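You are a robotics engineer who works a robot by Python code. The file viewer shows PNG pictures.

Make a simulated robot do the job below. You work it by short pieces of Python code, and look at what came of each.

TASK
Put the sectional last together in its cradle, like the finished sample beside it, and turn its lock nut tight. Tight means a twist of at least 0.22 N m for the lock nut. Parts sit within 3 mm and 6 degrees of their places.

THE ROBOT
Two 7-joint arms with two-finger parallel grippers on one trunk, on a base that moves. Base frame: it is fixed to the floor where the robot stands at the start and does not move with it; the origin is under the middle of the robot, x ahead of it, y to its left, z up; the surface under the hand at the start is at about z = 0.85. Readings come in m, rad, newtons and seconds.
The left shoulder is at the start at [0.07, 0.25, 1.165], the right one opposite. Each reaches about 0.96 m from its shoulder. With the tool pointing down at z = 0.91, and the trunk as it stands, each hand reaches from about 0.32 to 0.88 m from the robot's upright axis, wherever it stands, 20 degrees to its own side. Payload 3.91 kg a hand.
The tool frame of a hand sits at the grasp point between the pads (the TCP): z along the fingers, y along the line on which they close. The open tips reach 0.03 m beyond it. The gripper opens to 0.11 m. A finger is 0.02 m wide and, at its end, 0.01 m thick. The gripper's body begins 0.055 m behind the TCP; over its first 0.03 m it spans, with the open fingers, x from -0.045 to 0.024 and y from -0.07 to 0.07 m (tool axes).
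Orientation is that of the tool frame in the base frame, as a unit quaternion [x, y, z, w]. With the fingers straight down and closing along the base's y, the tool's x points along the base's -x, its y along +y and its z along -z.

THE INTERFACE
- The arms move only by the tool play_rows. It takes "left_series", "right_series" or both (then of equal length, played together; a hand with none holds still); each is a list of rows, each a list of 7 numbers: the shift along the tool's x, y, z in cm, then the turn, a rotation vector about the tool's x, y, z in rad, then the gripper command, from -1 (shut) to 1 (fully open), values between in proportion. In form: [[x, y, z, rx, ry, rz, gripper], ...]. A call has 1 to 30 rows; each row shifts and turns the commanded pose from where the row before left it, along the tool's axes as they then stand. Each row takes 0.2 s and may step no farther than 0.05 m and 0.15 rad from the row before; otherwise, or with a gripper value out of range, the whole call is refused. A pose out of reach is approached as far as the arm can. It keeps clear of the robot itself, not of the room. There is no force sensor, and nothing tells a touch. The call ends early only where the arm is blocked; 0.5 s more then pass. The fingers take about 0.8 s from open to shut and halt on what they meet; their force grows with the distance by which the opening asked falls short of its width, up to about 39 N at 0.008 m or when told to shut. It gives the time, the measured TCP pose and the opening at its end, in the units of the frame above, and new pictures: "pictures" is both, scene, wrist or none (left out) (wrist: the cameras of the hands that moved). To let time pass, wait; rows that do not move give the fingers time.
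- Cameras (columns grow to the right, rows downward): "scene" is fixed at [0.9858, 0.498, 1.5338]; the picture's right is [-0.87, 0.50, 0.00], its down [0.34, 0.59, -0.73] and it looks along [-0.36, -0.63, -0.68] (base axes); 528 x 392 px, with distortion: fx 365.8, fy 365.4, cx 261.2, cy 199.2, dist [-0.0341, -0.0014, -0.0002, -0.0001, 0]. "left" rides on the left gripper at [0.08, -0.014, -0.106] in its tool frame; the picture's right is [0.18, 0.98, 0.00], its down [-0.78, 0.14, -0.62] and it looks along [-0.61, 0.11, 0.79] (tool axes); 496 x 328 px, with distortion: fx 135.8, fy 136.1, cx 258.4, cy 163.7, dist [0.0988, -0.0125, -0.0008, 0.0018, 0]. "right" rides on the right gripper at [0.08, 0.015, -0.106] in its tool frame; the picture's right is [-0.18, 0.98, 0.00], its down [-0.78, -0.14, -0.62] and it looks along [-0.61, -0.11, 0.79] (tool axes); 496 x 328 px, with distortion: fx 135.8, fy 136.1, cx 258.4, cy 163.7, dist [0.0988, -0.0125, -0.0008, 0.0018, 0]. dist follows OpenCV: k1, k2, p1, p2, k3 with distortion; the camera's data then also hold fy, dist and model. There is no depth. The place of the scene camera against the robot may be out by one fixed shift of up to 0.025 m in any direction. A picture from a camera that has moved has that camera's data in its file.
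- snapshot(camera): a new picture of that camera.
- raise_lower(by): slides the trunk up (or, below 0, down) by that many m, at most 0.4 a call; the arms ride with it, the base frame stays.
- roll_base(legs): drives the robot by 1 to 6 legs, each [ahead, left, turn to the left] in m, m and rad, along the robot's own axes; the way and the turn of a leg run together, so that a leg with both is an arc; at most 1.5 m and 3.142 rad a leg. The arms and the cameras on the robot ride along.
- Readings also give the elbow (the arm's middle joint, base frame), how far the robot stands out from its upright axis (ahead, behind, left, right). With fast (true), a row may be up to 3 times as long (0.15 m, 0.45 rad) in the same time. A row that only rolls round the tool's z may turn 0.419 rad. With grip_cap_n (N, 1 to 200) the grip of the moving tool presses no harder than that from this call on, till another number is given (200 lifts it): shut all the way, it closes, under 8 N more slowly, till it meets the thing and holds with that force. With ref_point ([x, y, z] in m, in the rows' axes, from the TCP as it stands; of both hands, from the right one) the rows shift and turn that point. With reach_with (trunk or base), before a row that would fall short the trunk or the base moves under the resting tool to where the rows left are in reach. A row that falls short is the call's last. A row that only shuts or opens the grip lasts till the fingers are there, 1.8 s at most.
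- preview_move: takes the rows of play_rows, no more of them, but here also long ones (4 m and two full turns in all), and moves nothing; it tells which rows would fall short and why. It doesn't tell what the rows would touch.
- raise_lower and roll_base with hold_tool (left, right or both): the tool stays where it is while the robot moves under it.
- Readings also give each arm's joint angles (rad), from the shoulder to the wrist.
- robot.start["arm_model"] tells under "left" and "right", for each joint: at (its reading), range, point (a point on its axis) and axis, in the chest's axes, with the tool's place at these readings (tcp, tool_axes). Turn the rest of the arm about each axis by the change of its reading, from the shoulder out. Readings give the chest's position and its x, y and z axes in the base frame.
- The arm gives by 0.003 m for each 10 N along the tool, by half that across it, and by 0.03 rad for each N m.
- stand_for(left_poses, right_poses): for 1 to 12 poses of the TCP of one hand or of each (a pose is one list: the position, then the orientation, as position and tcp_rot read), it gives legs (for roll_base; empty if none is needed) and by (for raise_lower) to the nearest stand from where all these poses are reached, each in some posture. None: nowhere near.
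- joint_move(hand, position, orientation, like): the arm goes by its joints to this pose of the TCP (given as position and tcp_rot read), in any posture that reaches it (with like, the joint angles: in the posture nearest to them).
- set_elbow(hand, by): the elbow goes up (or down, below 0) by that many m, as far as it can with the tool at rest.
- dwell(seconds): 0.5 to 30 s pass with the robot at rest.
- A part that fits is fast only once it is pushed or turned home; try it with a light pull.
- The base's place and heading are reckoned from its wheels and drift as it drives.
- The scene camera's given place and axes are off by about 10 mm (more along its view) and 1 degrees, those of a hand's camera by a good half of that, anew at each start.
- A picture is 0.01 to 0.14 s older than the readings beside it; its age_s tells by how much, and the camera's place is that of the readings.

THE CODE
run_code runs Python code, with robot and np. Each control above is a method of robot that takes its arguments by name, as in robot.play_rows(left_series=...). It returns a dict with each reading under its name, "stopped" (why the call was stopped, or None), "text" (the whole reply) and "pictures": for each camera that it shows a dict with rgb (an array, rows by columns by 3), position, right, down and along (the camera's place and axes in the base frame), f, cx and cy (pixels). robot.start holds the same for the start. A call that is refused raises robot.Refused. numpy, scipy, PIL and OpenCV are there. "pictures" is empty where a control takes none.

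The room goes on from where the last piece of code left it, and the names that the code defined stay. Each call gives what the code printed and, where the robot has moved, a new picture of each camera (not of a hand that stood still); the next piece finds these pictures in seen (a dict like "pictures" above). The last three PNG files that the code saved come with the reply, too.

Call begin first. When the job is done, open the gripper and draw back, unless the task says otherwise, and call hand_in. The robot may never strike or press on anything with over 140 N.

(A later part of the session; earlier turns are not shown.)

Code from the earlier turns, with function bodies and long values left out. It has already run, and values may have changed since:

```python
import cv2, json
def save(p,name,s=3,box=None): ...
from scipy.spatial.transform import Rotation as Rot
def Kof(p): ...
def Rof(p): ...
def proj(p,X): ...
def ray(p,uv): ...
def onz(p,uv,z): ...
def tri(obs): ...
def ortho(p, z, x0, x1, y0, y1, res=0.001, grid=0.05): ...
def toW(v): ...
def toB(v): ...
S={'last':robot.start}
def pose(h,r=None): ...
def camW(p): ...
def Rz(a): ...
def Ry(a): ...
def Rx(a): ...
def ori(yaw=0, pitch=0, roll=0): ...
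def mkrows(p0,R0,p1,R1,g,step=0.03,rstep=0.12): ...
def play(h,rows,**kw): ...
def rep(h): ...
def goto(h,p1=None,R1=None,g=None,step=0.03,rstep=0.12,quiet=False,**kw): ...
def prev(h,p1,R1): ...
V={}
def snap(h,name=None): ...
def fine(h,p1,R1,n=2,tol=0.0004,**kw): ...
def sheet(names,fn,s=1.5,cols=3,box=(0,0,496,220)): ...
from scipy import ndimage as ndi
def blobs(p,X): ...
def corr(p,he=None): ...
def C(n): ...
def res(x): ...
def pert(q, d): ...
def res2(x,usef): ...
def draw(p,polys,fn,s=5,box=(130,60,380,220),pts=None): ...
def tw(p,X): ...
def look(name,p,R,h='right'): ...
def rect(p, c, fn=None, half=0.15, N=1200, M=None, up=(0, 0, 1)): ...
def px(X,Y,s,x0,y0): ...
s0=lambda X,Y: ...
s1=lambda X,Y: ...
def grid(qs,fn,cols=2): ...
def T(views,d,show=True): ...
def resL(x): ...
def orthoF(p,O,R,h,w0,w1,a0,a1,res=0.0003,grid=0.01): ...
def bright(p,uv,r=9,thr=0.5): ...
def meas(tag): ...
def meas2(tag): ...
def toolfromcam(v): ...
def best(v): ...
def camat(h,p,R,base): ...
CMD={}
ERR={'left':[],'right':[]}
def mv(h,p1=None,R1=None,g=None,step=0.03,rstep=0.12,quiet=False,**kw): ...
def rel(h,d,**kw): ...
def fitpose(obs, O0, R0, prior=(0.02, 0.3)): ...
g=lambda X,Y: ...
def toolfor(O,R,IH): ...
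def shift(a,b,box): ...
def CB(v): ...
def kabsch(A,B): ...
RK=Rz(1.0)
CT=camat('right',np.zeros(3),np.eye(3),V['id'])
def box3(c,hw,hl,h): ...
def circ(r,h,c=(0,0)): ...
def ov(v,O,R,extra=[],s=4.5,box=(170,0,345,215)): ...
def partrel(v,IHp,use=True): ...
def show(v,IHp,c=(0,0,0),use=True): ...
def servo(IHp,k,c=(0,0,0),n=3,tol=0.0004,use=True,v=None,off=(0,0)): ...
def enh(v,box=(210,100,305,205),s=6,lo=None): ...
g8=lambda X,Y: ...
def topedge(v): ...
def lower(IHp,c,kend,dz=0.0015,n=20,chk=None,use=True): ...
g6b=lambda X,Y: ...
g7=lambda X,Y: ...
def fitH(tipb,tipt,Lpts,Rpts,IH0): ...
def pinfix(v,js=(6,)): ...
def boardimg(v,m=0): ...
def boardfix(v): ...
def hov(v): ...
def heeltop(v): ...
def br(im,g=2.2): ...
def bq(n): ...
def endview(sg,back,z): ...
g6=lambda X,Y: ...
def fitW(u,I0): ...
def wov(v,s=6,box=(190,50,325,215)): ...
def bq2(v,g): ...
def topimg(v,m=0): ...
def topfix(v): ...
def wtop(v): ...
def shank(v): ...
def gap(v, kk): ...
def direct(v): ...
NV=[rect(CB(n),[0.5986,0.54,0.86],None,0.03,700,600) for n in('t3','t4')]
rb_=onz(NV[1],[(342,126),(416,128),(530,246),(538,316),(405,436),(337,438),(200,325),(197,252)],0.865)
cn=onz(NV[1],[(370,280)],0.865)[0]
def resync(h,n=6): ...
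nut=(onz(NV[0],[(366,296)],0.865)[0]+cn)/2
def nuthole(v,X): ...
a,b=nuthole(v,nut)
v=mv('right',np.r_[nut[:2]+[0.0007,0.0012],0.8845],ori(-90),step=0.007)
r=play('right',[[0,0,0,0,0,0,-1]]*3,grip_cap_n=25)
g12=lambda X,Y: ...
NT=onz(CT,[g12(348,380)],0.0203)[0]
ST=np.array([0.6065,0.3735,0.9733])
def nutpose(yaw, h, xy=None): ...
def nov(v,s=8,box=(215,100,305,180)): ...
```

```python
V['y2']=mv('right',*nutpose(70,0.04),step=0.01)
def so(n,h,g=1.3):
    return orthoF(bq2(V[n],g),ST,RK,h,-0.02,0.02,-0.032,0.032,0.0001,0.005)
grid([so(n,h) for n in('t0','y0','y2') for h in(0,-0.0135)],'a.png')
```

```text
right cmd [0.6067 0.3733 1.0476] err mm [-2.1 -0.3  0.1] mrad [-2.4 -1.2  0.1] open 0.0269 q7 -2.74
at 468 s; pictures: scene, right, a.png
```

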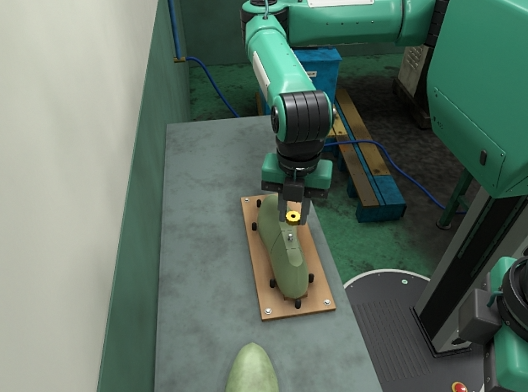

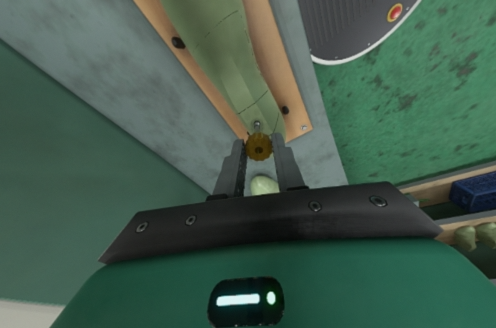

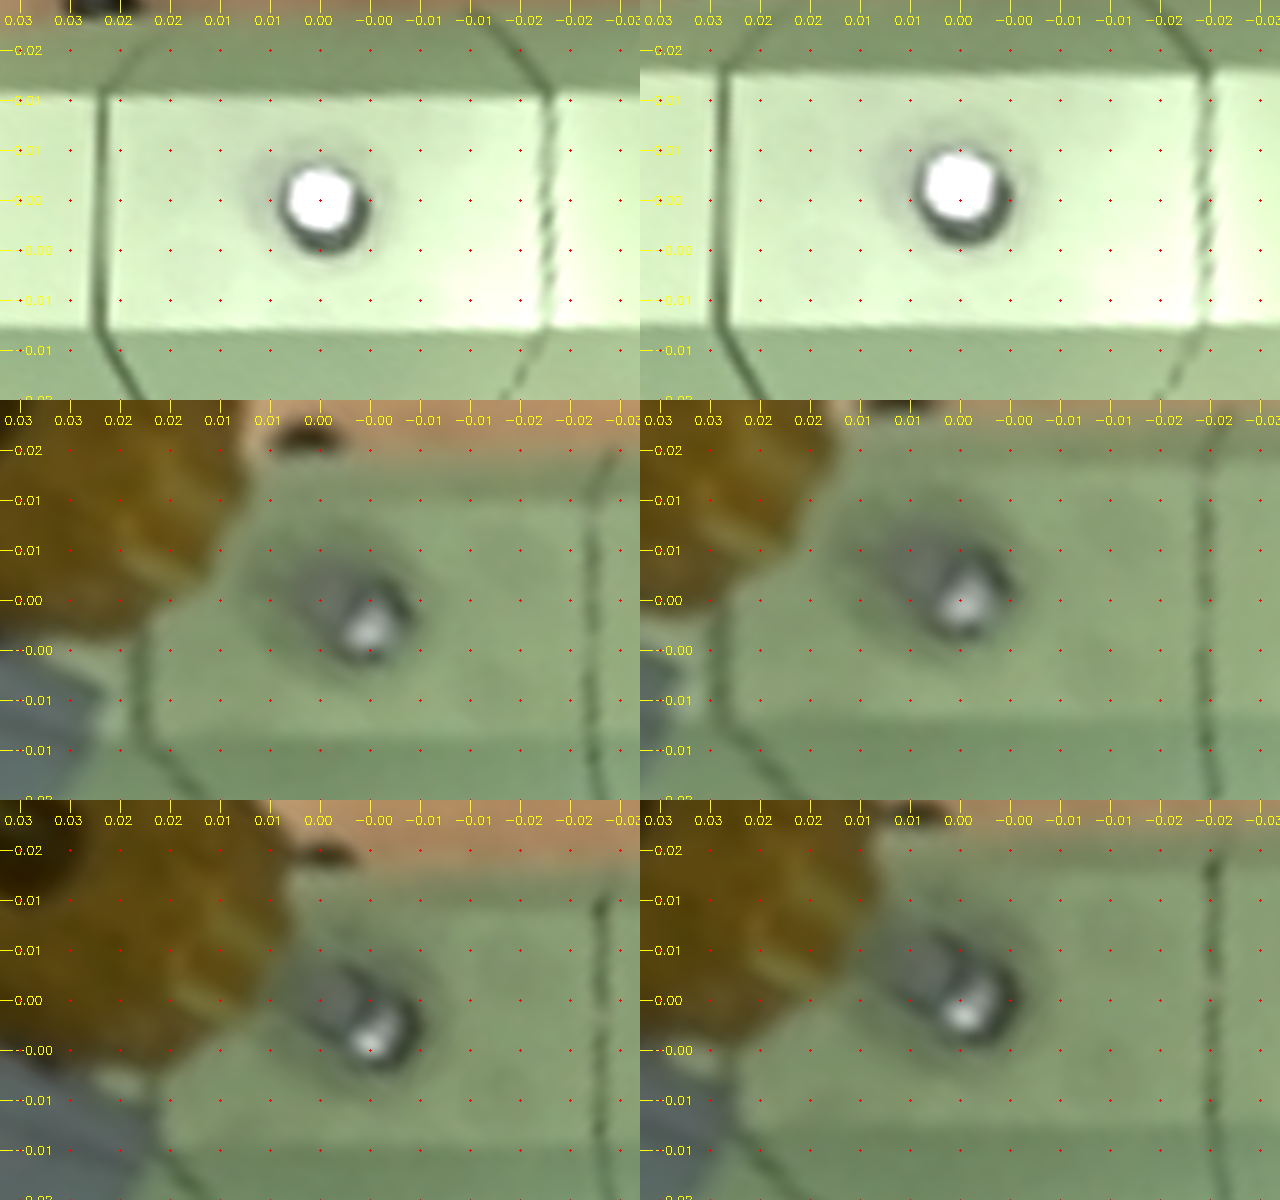

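```python
ST2=ST+[0.0005,-0.00025,0]
def nutst(v,tag=''):
    tp,tR=best(v);b=tp+tR@(NT+[0,0,0.014])-ST2
    print(tag,'nut bottom vs stud top mm',np.round(b*1000,1),'err z %.1f'%(ERR['right'][-1][2]*1000),'rot',np.round(ERR['right'][-1][3:]*1000,1),'open',S['last']['right_opening'],'q7',S['last']['right_joint angles'][6]);return b
xy=ST2[:2]+[0.0015,0.0002]
v=mv('right',*nutpose(70,0.012,xy),step=0.007,quiet=True);b1=nutst(v)
v=mv('right',*nutpose(70,0.008,xy),step=0.004,quiet=True);b2=nutst(v)
v=mv('right',*nutpose(70,0.005,xy),step=0.004,quiet=True);b3=nutst(v)
xy=xy-0.8*np.mean([b1,b2,b3],0)[:2]
v=mv('right',*nutpose(70,0.003,xy),step=0.004,quiet=True);nutst(v);ref=v
for h in np.arange(0.0015,-0.0075,-0.001):
    v=mv('right',*nutpose(70,h,xy),quiet=True);nutst(v,'%.1f'%(h*1000));sh=shift(ref,v,(248,140,270,162));print('     ',sh)
    if ERR['right'][-1][2]>0.0016 or np.abs(sh).max()>0.6: break
grid([nov(ref),nov(v)],'a.png')
```

```text
nut bottom vs stud top mm [ 0.4 -0.4 12.2] err z 0.2 rot [-1.9 -1.4 -0.5] open 0.0269 q7 -2.751
 nut bottom vs stud top mm [ 0.4 -0.6  8.9] err z 0.9 rot [-1.1 -2.1 -2.5] open 0.0269 q7 -2.751
 nut bottom vs stud top mm [ 1.9 -1.3  4.7] err z -0.3 rot [-1.2 -1.7 -0.9] open 0.0269 q7 -2.754
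 nut bottom vs stud top mm [0.8 0.  3.5] err z 0.5 rot [-2.5 -2.1 -1.2] open 0.0269 q7 -2.751
1.5 nut bottom vs stud top mm [-0.2  0.6  1.5] err z -0.0 rot [-2.  -2.6 -1.6] open 0.0269 q7 -2.749
      [-0.02  0.09]
0.5 nut bottom vs stud top mm [-0.6  0.7  0.8] err z 0.3 rot [-1.6 -4.  -1.1] open 0.0269 q7 -2.747
      [-0.03  0.08]
-0.5 nut bottom vs stud top mm [-0.7  0.6  0.7] err z 1.2 rot [-2.3 -4.1 -0.3] open 0.0269 q7 -2.747
      [-0.07  0.11]
-1.5 nut bottom vs stud top mm [-0.4 -0.1 -1.9] err z -0.4 rot [-4.8 -2.6  0.6] open 0.0269 q7 -2.747
      [-0.17  0.16]
-2.5 nut bottom vs stud top mm [-0.8  0.5 -1.9] err z 0.6 rot [-4.  -2.7 -0.6] open 0.0269 q7 -2.749
      [-0.2   0.17]
-3.5 nut bottom vs stud top mm [-1.1 -0.1 -4.1] err z -0.6 rot [-2.6 -0.8 -1.1] open 0.0269 q7 -2.749
      [-0.1  0.2]
-4.5 nut bottom vs stud top mm [-0.7  0.5 -4.1] err z 0.4 rot [-2.6 -1.8 -2. ] open 0.0269 q7 -2.749
      [-0.17  0.17]
-5.5 nut bottom vs stud top mm [-0.6  0.4 -6.2] err z -0.7 rot [-2.7 -0.2 -0.9] open 0.0269 q7 -2.749
      [-0.14  0.21]
-6.5 nut bottom vs stud top mm [ 0.3  0.1 -6.2] err z 0.3 rot [-1.1 -0.7  0.7] open 0.0269 q7 -2.752
      [-0.12  0.25]
at 476 s; pictures: scene, right, a.png
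```

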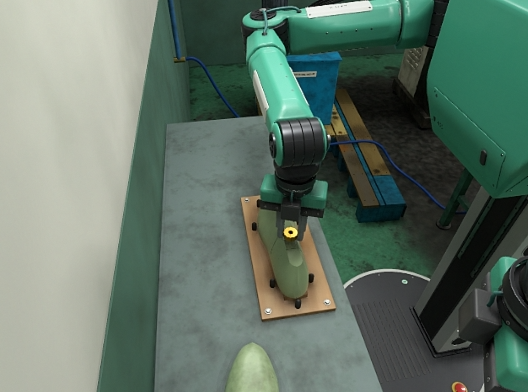

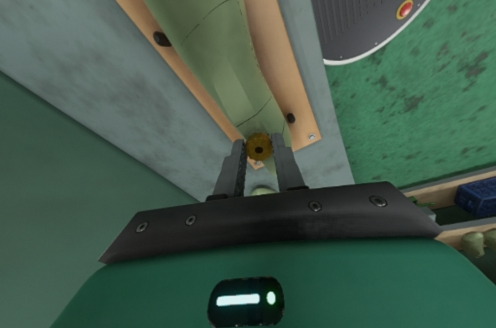

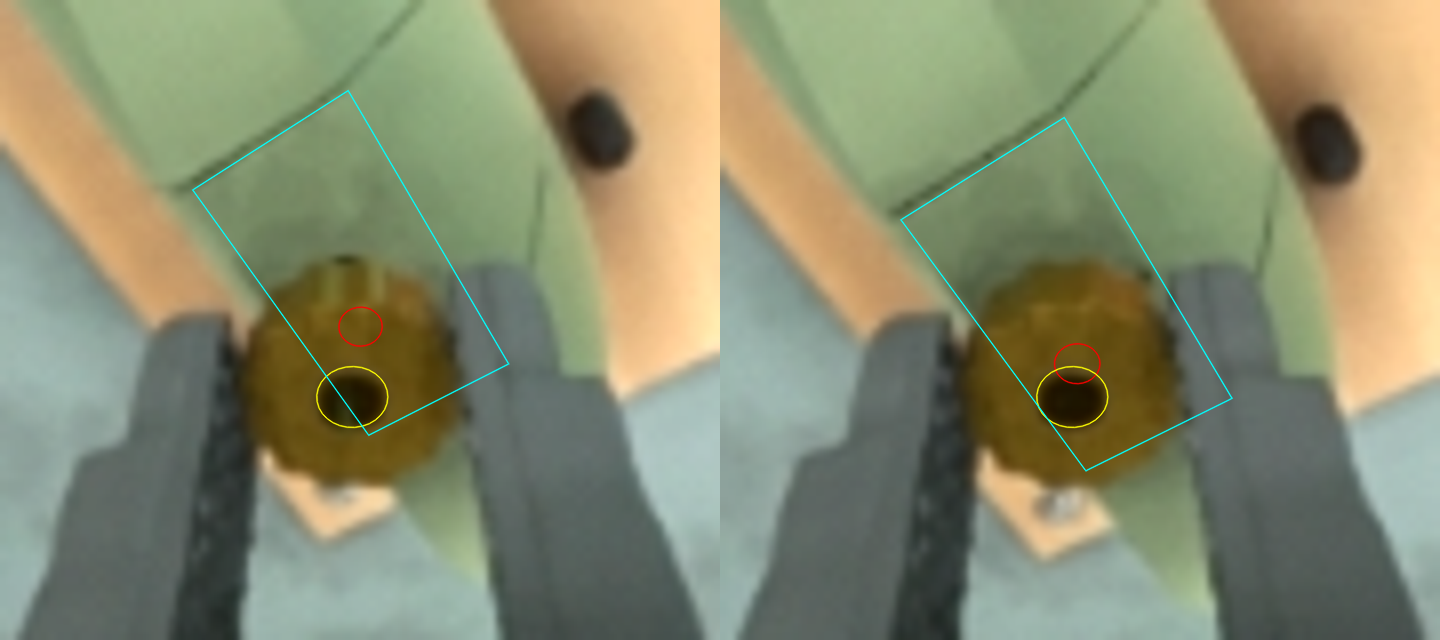

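```python
for h in np.arange(-0.0075,-0.0165,-0.001):
    v=mv('right',*nutpose(70,h,xy),quiet=True);nutst(v,'%.1f'%(h*1000));sh=shift(ref,v,(248,140,270,162));print('     ',sh)
    if ERR['right'][-1][2]>0.0018 or np.abs(sh).max()>0.7: break
hc=h
```

```text
-7.5 nut bottom vs stud top mm [ 0.7  0.1 -7.4] err z 0.1 rot [-2.2 -2.8 -0.2] open 0.0269 q7 -2.751
      [-0.17  0.14]
-8.5 nut bottom vs stud top mm [-0.4 -0.3 -7.6] err z 0.9 rot [-3.1 -2.1 -0.4] open 0.0269 q7 -2.752
      [-0.15  0.05]
-9.5 nut bottom vs stud top mm [-0.4 -0.3 -7.7] err z 1.8 rot [-3.  -2.5 -0.5] open 0.0269 q7 -2.751
      [-0.13  0.02]
at 477 s; pictures: scene
```

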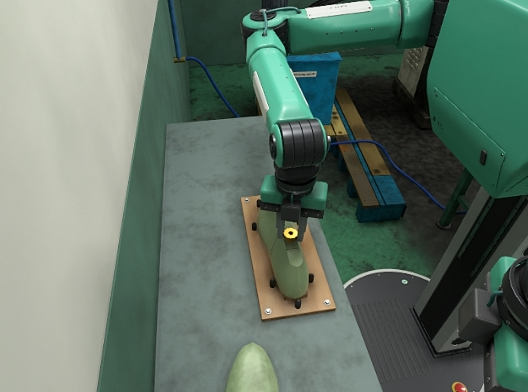

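```python
TS={'yaw':70.0,'h':hc,'tot':0.0}
def turn(dyaw,dh=0.0,rstep=0.15):
    TS['yaw']+=dyaw;TS['h']+=dh
    return mv('right',*nutpose(TS['yaw'],TS['h'],xy),rstep=rstep,quiet=True)
def stroke(yend,stepdeg=36,pitch=0.0,pre=0.0012,lim=0.007):
    while TS['yaw']>yend+0.01:
        d=max(-stepdeg,yend-TS['yaw']);v=turn(d,pitch*d/360);TS['tot']-=d
        b=nutst(v,'tot %4.0f h %.1f'%(TS['tot'],TS['h']*1000));e=ERR['right'][-1]
        if S['last']['stopped'] or e[5]>lim: print('resistance');break
        if e[2]<pre-0.0008: TS['h']-=0.0004
    return v
v=stroke(-254,lim=0.014)
grid([nov(v),br(draw(v,[],None,8,(215,100,305,180)),1.4)],'a.png')
```

```text
tot   36 h -9.5 nut bottom vs stud top mm [ 0.5  0.2 -8.4] err z 1.1 rot [ 0.6 -3.2  3.3] open 0.0269 q7 -2.128
tot   72 h -9.5 nut bottom vs stud top mm [-0.2  0.3 -8.5] err z 1.0 rot [ 2.2 -3.9  1. ] open 0.0269 q7 -1.501
tot  108 h -9.5 nut bottom vs stud top mm [ 0.4 -0.5 -9.1] err z 0.4 rot [-1.6 -4.   1.5] open 0.0269 q7 -0.883
tot  144 h -9.9 nut bottom vs stud top mm [ 0.3  0.1 -9.8] err z 0.1 rot [-0.9 -5.5  3.3] open 0.0269 q7 -0.265
tot  180 h -10.3 nut bottom vs stud top mm [-0.5 -0.7 -9.4] err z 0.9 rot [-0.8 -2.4 -1. ] open 0.0269 q7 0.354
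tot  216 h -10.3 nut bottom vs stud top mm [-0.4 -0.8 -9.4] err z 0.9 rot [-0.8 -3.9 -1.8] open 0.0267 q7 0.972
tot  252 h -10.3 nut bottom vs stud top mm [-0.8 -0.5 -9.8] err z 0.5 rot [ 2.2 -3.6 -0.5] open 0.0267 q7 1.597
tot  288 h -10.3 nut bottom vs stud top mm [-0.2  0.  -9.4] err z 0.9 rot [-0.8 -3.6  1.3] open 0.0267 q7 2.22
tot  324 h -10.3 nut bottom vs stud top mm [-0.3  0.2 -9.8] err z 0.5 rot [-0.9 -2.6  0.9] open 0.0267 q7 2.831
at 489 s; pictures: scene, right, a.png
```

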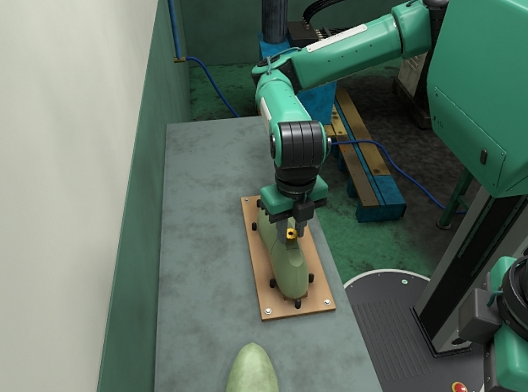

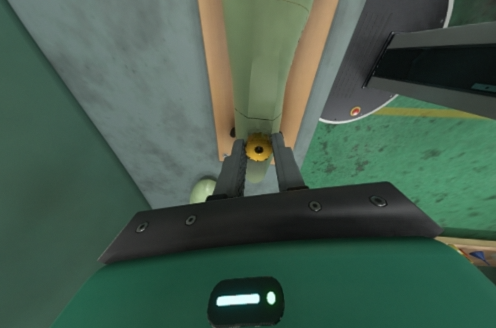

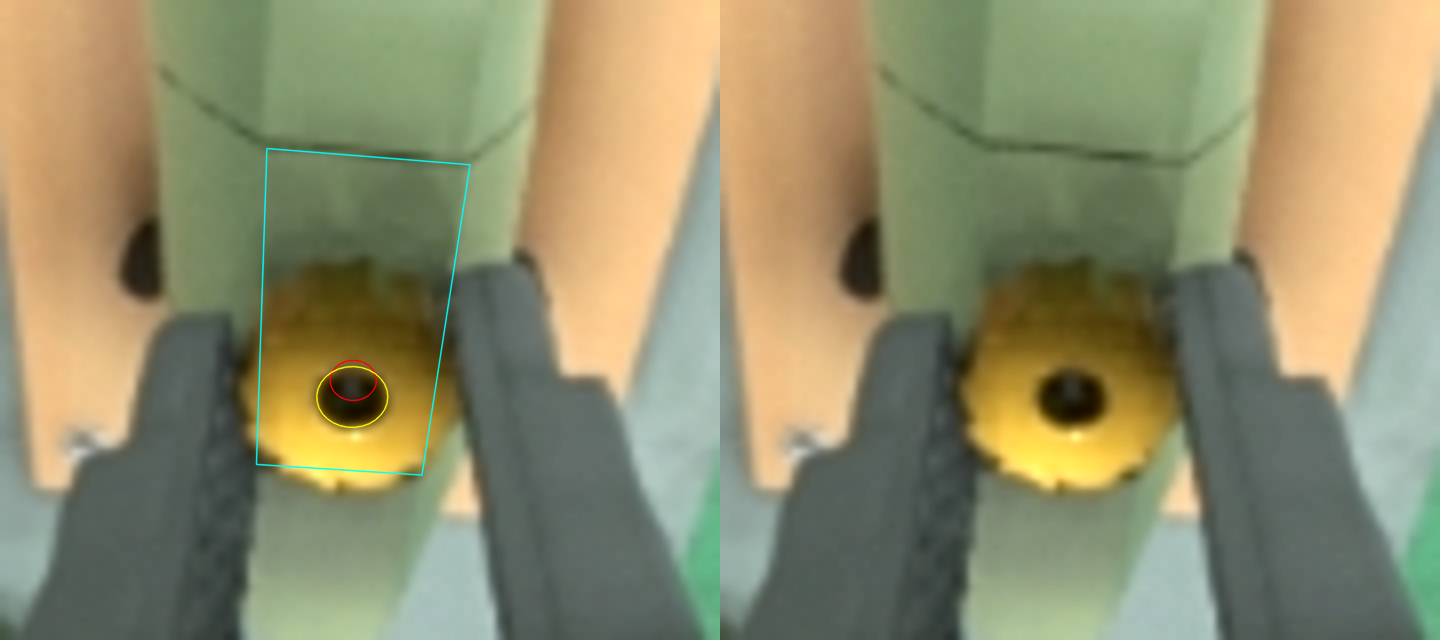

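```python
def regrip(ystart=76,cap=25,hh=None):
    hnut=hh if hh is not None else TS['h']+0.0006
    TS['h']=hnut;turn(0)
    play('right',[[0,0,0,0,0,0,-0.15]]*2)
    while TS['yaw']<ystart-0.01: turn(min(165,ystart-TS['yaw']),rstep=0.14)
    v=turn(0);nutst(v,'open')
    play('right',[[0,0,0,0,0,0,-1]],grip_cap_n=8);play('right',[[0,0,0,0,0,0,-1]]*2,grip_cap_n=cap)
    v2=turn(0);nutst(v2,'shut');return v,v2
va,vb=regrip()
grid([nov(va),nov(vb)],'a.png')
v=stroke(-254,stepdeg=30,pitch=0.0015,pre=0.0008,lim=0.009)
```

```text
open nut bottom vs stud top mm [ -0.9   0.9 -10.4] err z -0.7 rot [-0.6 -4.7  6.4] open 0.047 q7 -2.857
shut nut bottom vs stud top mm [ 0.   0.2 -9.8] err z -0.1 rot [-1.2 -0.2  5.6] open 0.027 q7 -2.859
tot  354 h -9.8 nut bottom vs stud top mm [-0.8  0.9 -8.8] err z 1.1 rot [ 2.8 -0.3  7.6] open 0.0269 q7 -2.339
tot  384 h -10.0 nut bottom vs stud top mm [-0.2  0.  -9.9] err z 0.1 rot [-2.1  0.4  2.3] open 0.0269 q7 -1.813
tot  414 h -10.1 nut bottom vs stud top mm [ -0.3  -0.1 -10.7] err z -0.6 rot [-0.6 -0.3  7.2] open 0.0269 q7 -1.297
tot  444 h -10.6 nut bottom vs stud top mm [ -0.4  -0.2 -10.3] err z 0.3 rot [-0.8  1.4  0.8] open 0.0269 q7 -0.771
tot  474 h -10.7 nut bottom vs stud top mm [ -0.5  -0.  -10.6] err z 0.1 rot [-0.9  1.4  2. ] open 0.0269 q7 -0.251
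tot  504 h -10.8 nut bottom vs stud top mm [ -1.1   0.  -10.5] err z 0.3 rot [3.8 0.8 4.3] open 0.0269 q7 0.267
tot  534 h -11.0 nut bottom vs stud top mm [ -1.2  -0.5 -10.9] err z 0.1 rot [-3.   2.1  0.3] open 0.0269 q7 0.785
tot  564 h -11.1 nut bottom vs stud top mm [ -0.6  -0.7 -11.3] err z -0.2 rot [0.4 1.5 8. ] open 0.0269 q7 1.295
tot  594 h -11.6 nut bottom vs stud top mm [ -1.4  -0.  -10.7] err z 1.0 rot [1.8 1.8 3.8] open 0.0269 q7 1.813
tot  624 h -11.8 nut bottom vs stud top mm [ -0.8   1.5 -10.7] err z 1.0 rot [2.3 0.1 2.1] open 0.0269 q7 2.325
tot  654 h -11.9 nut bottom vs stud top mm [ -0.3   1.9 -11.7] err z 0.2 rot [ 0.7 -1.4  4.2] open 0.0269 q7 2.831
at 516 s; pictures: scene, a.png
```

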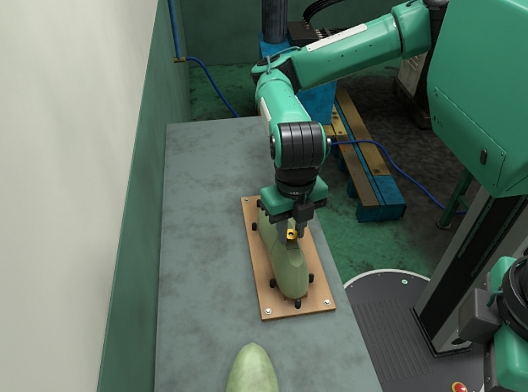

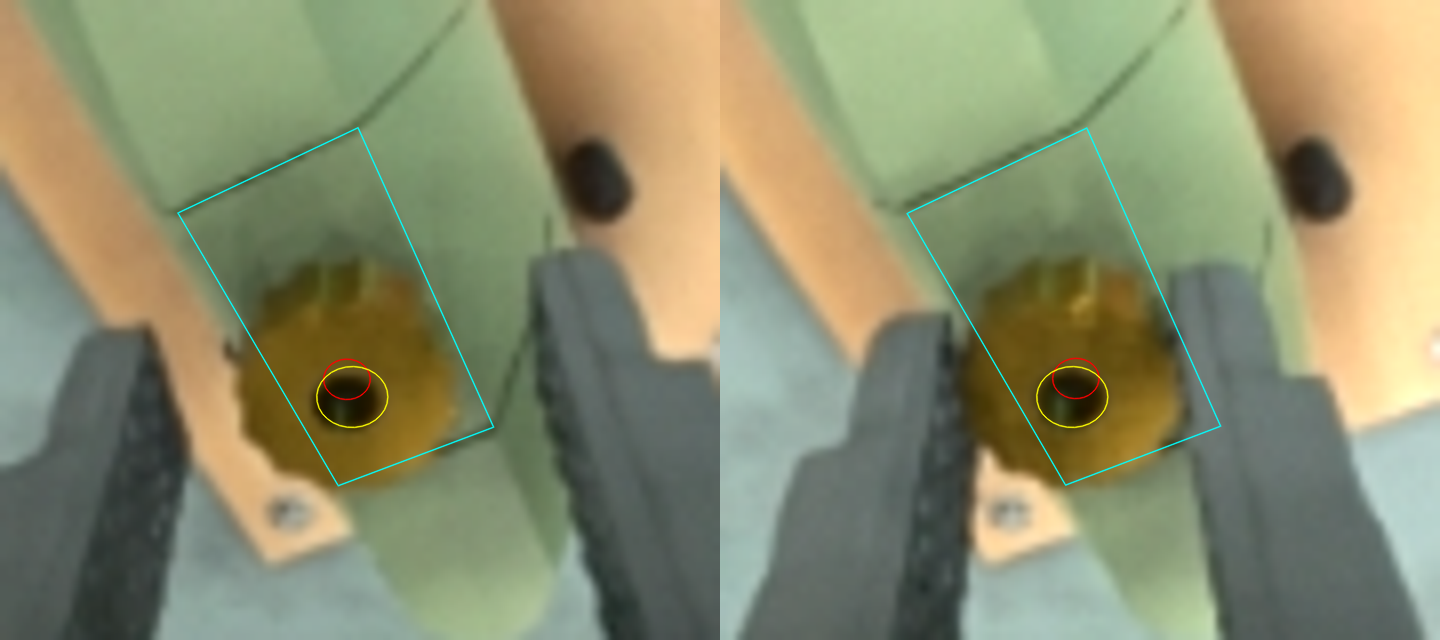

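```python
va,vb=regrip(cap=18,hh=-0.0115)
v=stroke(-254,stepdeg=15,pitch=0.0015,pre=0.0004,lim=0.011)
grid([nov(vb),nov(v)],'a.png')
```

```text
open nut bottom vs stud top mm [ -0.9   0.8 -10.9] err z 0.6 rot [-0.1 -1.8  5.5] open 0.047 q7 -2.855
shut nut bottom vs stud top mm [ -0.1   0.7 -10.4] err z 1.1 rot [-1.   1.9  3.5] open 0.0266 q7 -2.859
tot  669 h -11.6 nut bottom vs stud top mm [ -0.6   1.5 -10.6] err z 1.0 rot [ 2.6 -0.4  7.1] open 0.0266 q7 -2.597
tot  684 h -11.6 nut bottom vs stud top mm [  0.4   1.1 -10.2] err z 1.4 rot [2.3 0.8 3.5] open 0.0266 q7 -2.335
tot  699 h -11.7 nut bottom vs stud top mm [-0.5  1.1 -9.9] err z 1.8 rot [-2.1  0.3  6.2] open 0.0266 q7 -2.075
tot  714 h -11.8 nut bottom vs stud top mm [ -0.9   0.5 -10.3] err z 1.4 rot [-1.3 -2.5  5.9] open 0.0266 q7 -1.813
tot  729 h -11.8 nut bottom vs stud top mm [ -0.4   0.5 -10.5] err z 1.4 rot [-0.9 -0.6  8.6] open 0.0265 q7 -1.555
tot  744 h -11.9 nut bottom vs stud top mm [ -0.3   0.5 -10.3] err z 1.6 rot [-1.2 -0.1 12. ] open 0.0265 q7 -1.299
resistance
at 534 s; pictures: scene, right, a.png
```

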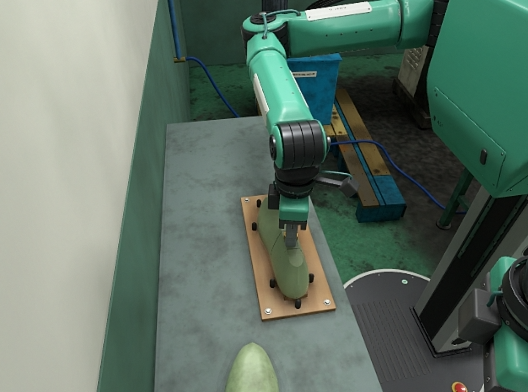

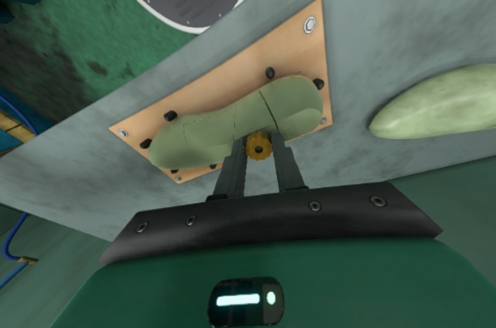

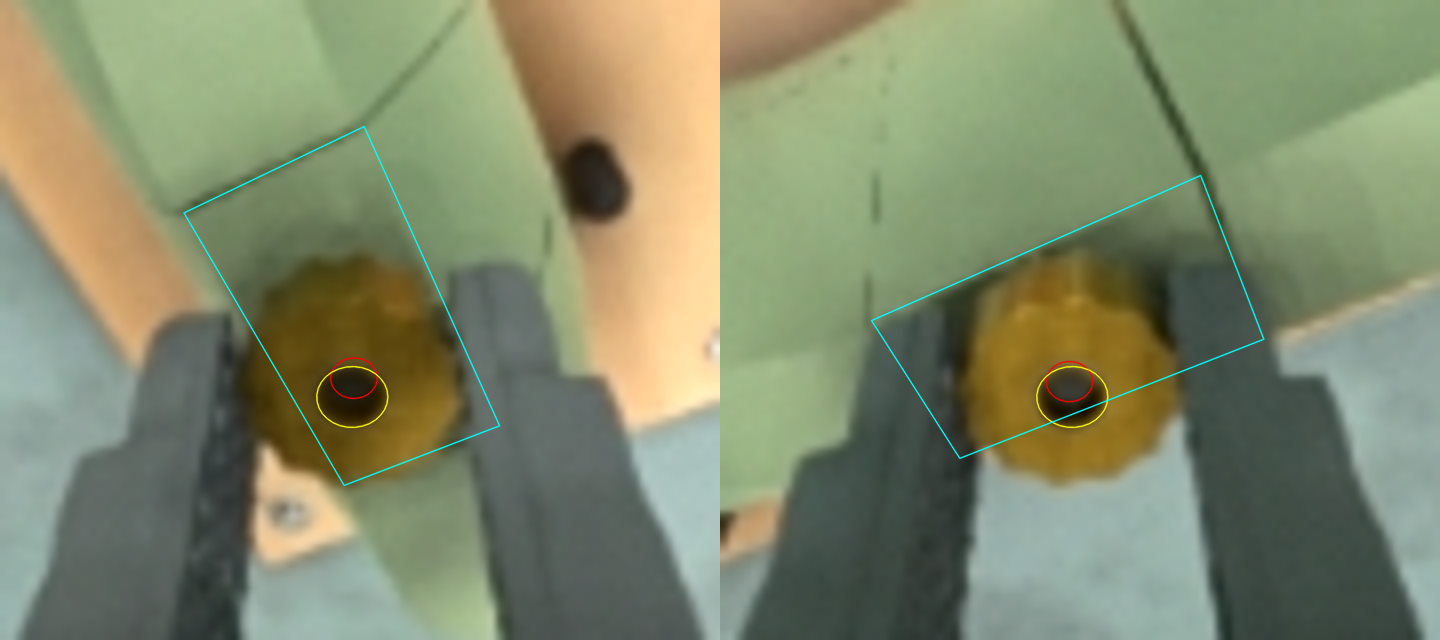

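```python
def phase(v,n=12):
    im=v['rgb'].astype(np.float32);f=(im[:,:,0]-im[:,:,2])/(im.sum(2)+30);f=np.clip(f,0,0.25)
    c=np.array([NT[0],NT[1],0.0212]);th=np.radians(np.arange(120,240,1.0));rs=np.arange(0.011,0.0165,0.0002)
    X=c+np.stack([rs[None]*np.cos(th)[:,None],rs[None]*np.sin(th)[:,None],np.zeros((len(th),len(rs)))],-1)
    U=proj(CT,X.reshape(-1,3));pr=ndi.map_coordinates(f,[U[:,1],U[:,0]],order=3).reshape(len(th),-1).sum(1)
    pr=pr-np.polyval(np.polyfit(th,pr,3),th);z=(pr*np.hanning(len(th))*np.exp(1j*n*th)).sum()
    return round(float(np.degrees(np.angle(z))/n),1),round(float(abs(z)),1)
print([phase(x) for x in(V['z2'],V['y1'],va,vb,v)])
print([ (n,phase(v,n)[1],phase(V['y1'],n)[1]) for n in(10,12,14,16)])
TS['h']+=0.0008
def snug(n,d=4,lim=0.019):
    for i in range(n):
        v=turn(-d);TS['tot']+=d;nutst(v,'tot %4.0f'%TS['tot']);print('      ribs',phase(v))
        if ERR['right'][-1][5]>lim or S['last']['stopped']: break
    return v
v=snug(8)
```

```text
[(-10.2, 2.8), (-5.6, 12.0), (-8.1, 6.6), (-12.4, 7.8), (-12.5, 11.3)]
[(10, 8.9, 6.8), (12, 11.3, 12.0), (14, 8.7, 10.7), (16, 3.6, 4.9)]
tot  748 nut bottom vs stud top mm [ -0.4   0.4 -10. ] err z 1.1 rot [-1.7  0.9  9.2] open 0.0265 q7 -1.229
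      ribs (-12.7, 12.3)
tot  752 nut bottom vs stud top mm [ -0.9   0.5 -10.6] err z 0.5 rot [-3.3  3.8  8.5] open 0.0265 q7 -1.161
      ribs (-13.4, 11.9)
tot  756 nut bottom vs stud top mm [ 0.6  0.5 -9.5] err z 1.5 rot [-0.2 -1.1  7.8] open 0.0266 q7 -1.084
      ribs (13.5, 8.5)
tot  760 nut bottom vs stud top mm [ 1.2  0.5 -9.3] err z 1.8 rot [-0.4 -2.2 11.3] open 0.0266 q7 -1.023
      ribs (-13.5, 6.6)
tot  764 nut bottom vs stud top mm [ -0.5   0.2 -10.1] err z 0.9 rot [-1.1  0.2  7.8] open 0.0266 q7 -0.948
      ribs (-14.9, 10.3)
tot  768 nut bottom vs stud top mm [-0.1  0.6 -9.8] err z 1.3 rot [-1.2  1.3  3.3] open 0.0266 q7 -0.874
      ribs (14.9, 3.4)
tot  772 nut bottom vs stud top mm [ -0.5   0.4 -10.5] err z 0.5 rot [-1.6  0.2  5. ] open 0.0266 q7 -0.808
      ribs (-14.4, 5.3)
tot  776 nut bottom vs stud top mm [ -0.1   0.8 -10.4] err z 0.7 rot [-0.5  1.6  8. ] open 0.0266 q7 -0.744
      ribs (12.9, 3.6)
at 538 s; pictures: scene, right
```

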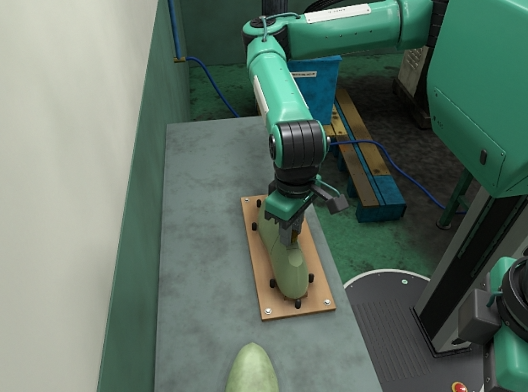

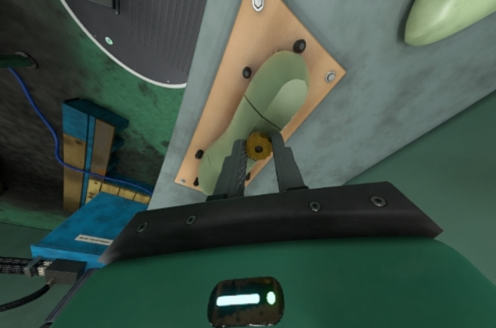

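```python
IM=[]
def snug(n,d=4,lim=0.019,ymin=-254):
    for i in range(n):
        if TS['yaw']-d<ymin: break
        v=turn(-d,-0.0015*d/360 if ERR['right'][-1][2]<0.001 else 0);TS['tot']+=d;tp,tR=best(v);e=ERR['right'][-1]
        print('tot %4.0f yaw %4.0f z %.1f errz %.1f lag %.1f open %.4f'%(TS['tot'],TS['yaw'],((tp+tR@(NT+[0,0,0.014]))[2]-ST2[2])*1000,e[2]*1000,e[5]*1000,S['last']['right_opening']),phase(v));IM.append(v)
        if e[5]>lim or S['last']['stopped']: break
    return v
v=snug(22,10,0.017)
k=np.linspace(0,len(IM)-1,min(8,len(IM))).astype(int)
grid([br(draw(IM[i],[],None,9,(238,126,280,168)),1.5) for i in k],'a.png',4)
```

```text
tot  786 yaw  -56 z -10.6 errz 0.5 lag 7.5 open 0.0266 (12.5, 11.5)
tot  796 yaw  -66 z -10.1 errz 1.1 lag 6.3 open 0.0266 (-14.1, 7.3)
tot  806 yaw  -76 z -10.1 errz 1.0 lag 9.8 open 0.0266 (13.4, 8.4)
tot  816 yaw  -86 z -10.2 errz 1.0 lag 7.1 open 0.0266 (12.5, 4.6)
tot  826 yaw  -96 z -10.6 errz 0.6 lag 10.6 open 0.0266 (-11.5, 5.5)
tot  836 yaw -106 z -9.9 errz 1.3 lag 9.3 open 0.0266 (-14.4, 5.0)
tot  846 yaw -116 z -9.6 errz 1.7 lag 5.0 open 0.0266 (-5.2, 2.1)
tot  856 yaw -126 z -10.1 errz 1.2 lag 7.1 open 0.0266 (12.0, 7.4)
tot  866 yaw -136 z -11.1 errz 0.1 lag 10.9 open 0.0266 (12.2, 11.8)
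tot  876 yaw -146 z -9.5 errz 1.8 lag 7.8 open 0.0266 (14.0, 12.1)
tot  886 yaw -156 z -9.8 errz 1.5 lag 6.4 open 0.0266 (13.4, 10.8)
tot  896 yaw -166 z -10.2 errz 1.1 lag 9.1 open 0.0266 (14.4, 15.7)
tot  906 yaw -176 z -10.3 errz 1.0 lag 7.8 open 0.0266 (13.3, 13.2)
tot  916 yaw -186 z -10.2 errz 1.0 lag 5.9 open 0.0266 (11.2, 9.2)
tot  926 yaw -196 z -10.6 errz 0.6 lag 5.9 open 0.0266 (13.1, 12.7)
tot  936 yaw -206 z -9.9 errz 1.4 lag 5.1 open 0.0266 (10.8, 8.1)
tot  946 yaw -216 z -10.2 errz 1.1 lag 7.2 open 0.0266 (11.7, 9.1)
tot  956 yaw -226 z -10.6 errz 0.7 lag 5.0 open 0.0266 (-14.7, 6.1)
tot  966 yaw -236 z -10.4 errz 1.0 lag 7.2 open 0.0266 (11.7, 8.0)
tot  976 yaw -246 z -10.4 errz 0.9 lag 6.0 open 0.0266 (-3.8, 3.2)
at 553 s; pictures: scene, right, a.png
```

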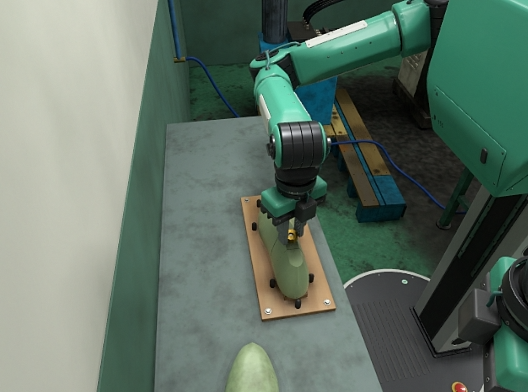

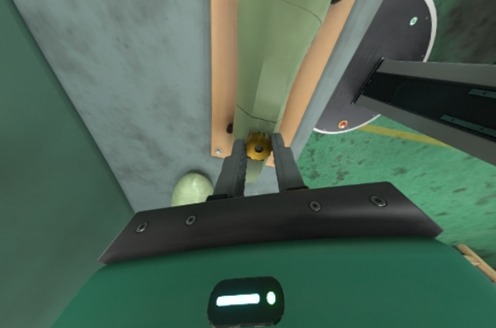

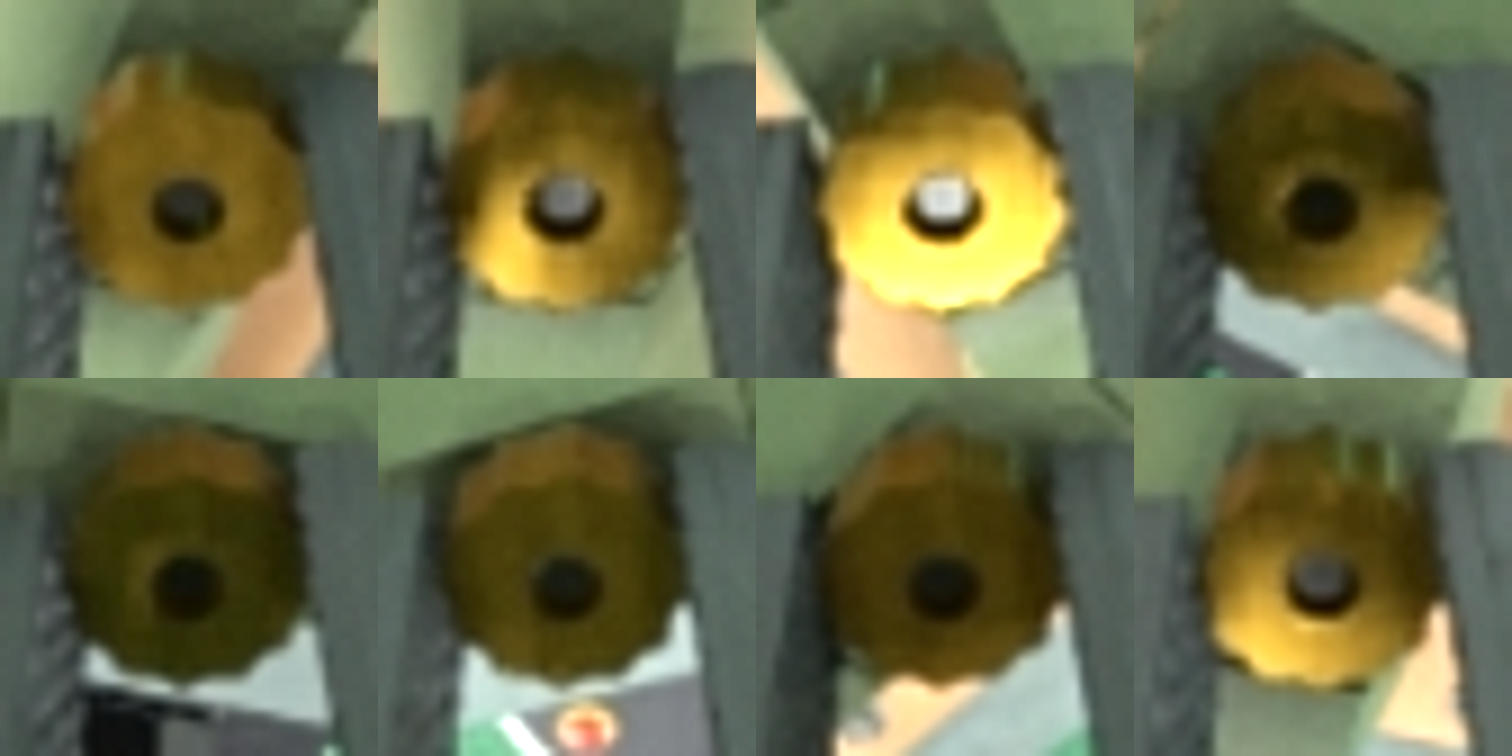

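```python
v0=snap('right');h0=TS['h']
for dh in(0.0015,0.001,0.001,0.001):
    v=turn(0,dh);nutst(v,'h %.1f'%(TS['h']*1000));print('     nut',shift(v0,v,(248,140,270,162)),'last',shift(v0,v,(236,105,282,126)),'pin',shift(v0,v,(222,118,236,138)))
grid([br(draw(x,[],None,8,(215,100,305,180)),1.4) for x in(v0,v)],'a.png')
v=turn(0,h0+0.0008-TS['h']);nutst(v)
```

```text
h -9.9 nut bottom vs stud top mm [ -0.4  -0.4 -10. ] err z -0.2 rot [0.7 0.3 5.2] open 0.0266 q7 2.7
     nut [-0.05 -0.02] last [-0.08  0.01] pin [0.09 0.09]
h -8.9 nut bottom vs stud top mm [-1.5 -0.  -9. ] err z -0.1 rot [ 1.5 -0.3  6.1] open 0.0266 q7 2.704
     nut [-0.3  -0.02] last [-0.16 -0.  ] pin [-0.03 -0.25]
h -7.9 nut bottom vs stud top mm [-1.1  0.3 -7.7] err z 0.1 rot [ 2.9 -1.2  5. ] open 0.0266 q7 2.704
     nut [-0.62  0.12] last [-0.18  0.04] pin [ 0.24 -0.69]
h -6.9 nut bottom vs stud top mm [-1.1  0.4 -7.4] err z -0.5 rot [ 2.9 -1.2  5. ] open 0.0266 q7 2.704
     nut [-0.58  0.08] last [0.01 0.18] pin [ 0.23 -0.78]
 nut bottom vs stud top mm [-0.4  1.5 -8.1] err z 2.5 rot [-3.4 -0.6  5.3] open 0.0266 q7 2.702
at 556 s; pictures: scene, a.png
```

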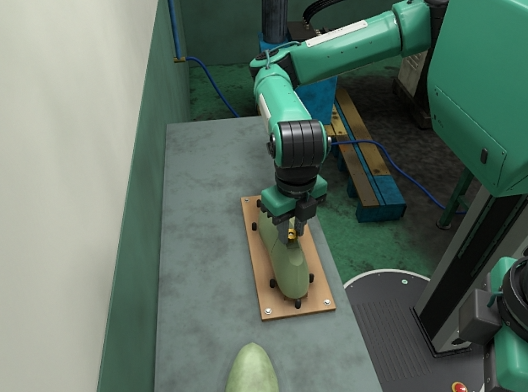

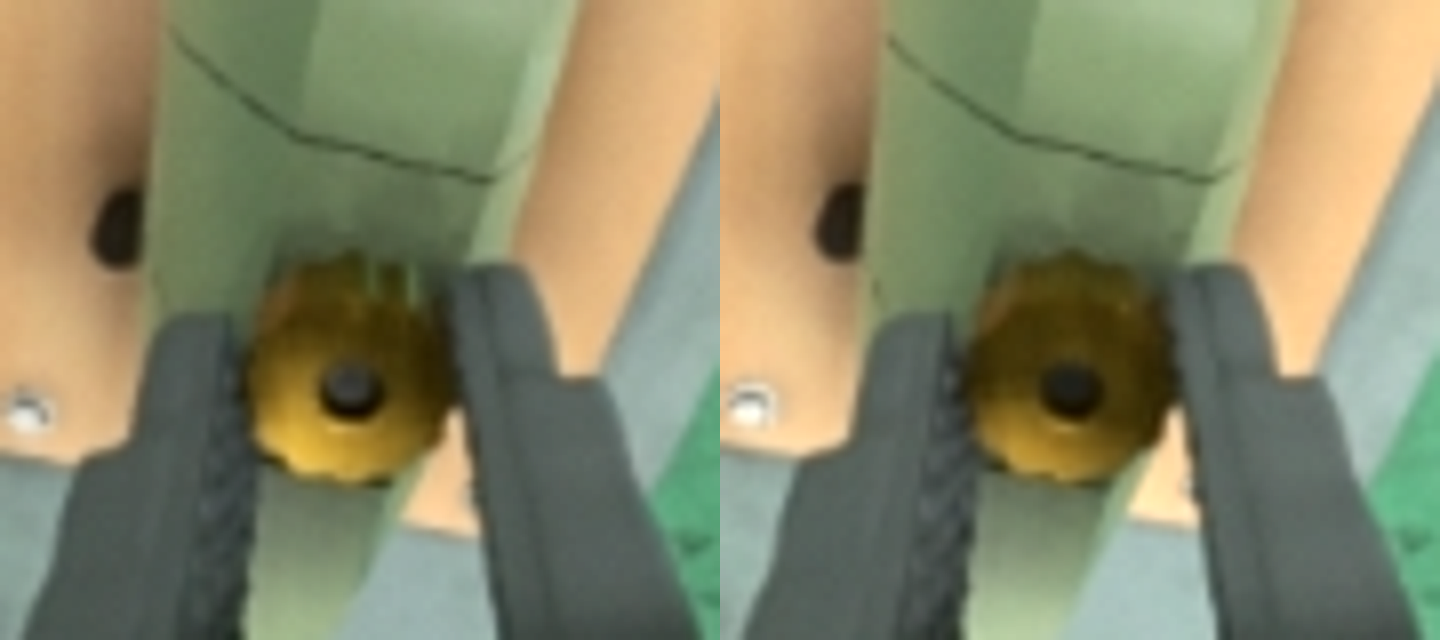

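```python
print('nut',shift(v0,v,(248,140,270,162)),'last',shift(v0,v,(236,105,282,126)),'pin',shift(v0,v,(222,118,236,138)))
grid([br(draw(x,[],None,4,(180,0,360,190)),1.3) for x in(v0,v)],'a.png')
V['lx']=mv('left',[0.58,0.62,1.02],ori(-70,10))
grid([rect(CB('lx'),[0.606,0.43,0.90],None,0.08,700,700),rect(corr(snap('scene')),[0.606,0.36,0.90],None,0.13,700,700)],'b.png')
```

```text
nut [-0.42 -0.09] last [-0.18  0.05] pin [ 0.09 -0.72]
left cmd [0.58 0.62 1.02] err mm [-1.8  0.1 -2.6] mrad [-2.1 -0.7  1.4] open 0.1101 q7 -0.356
at 557 s; pictures: scene, left, a.png, b.png
```

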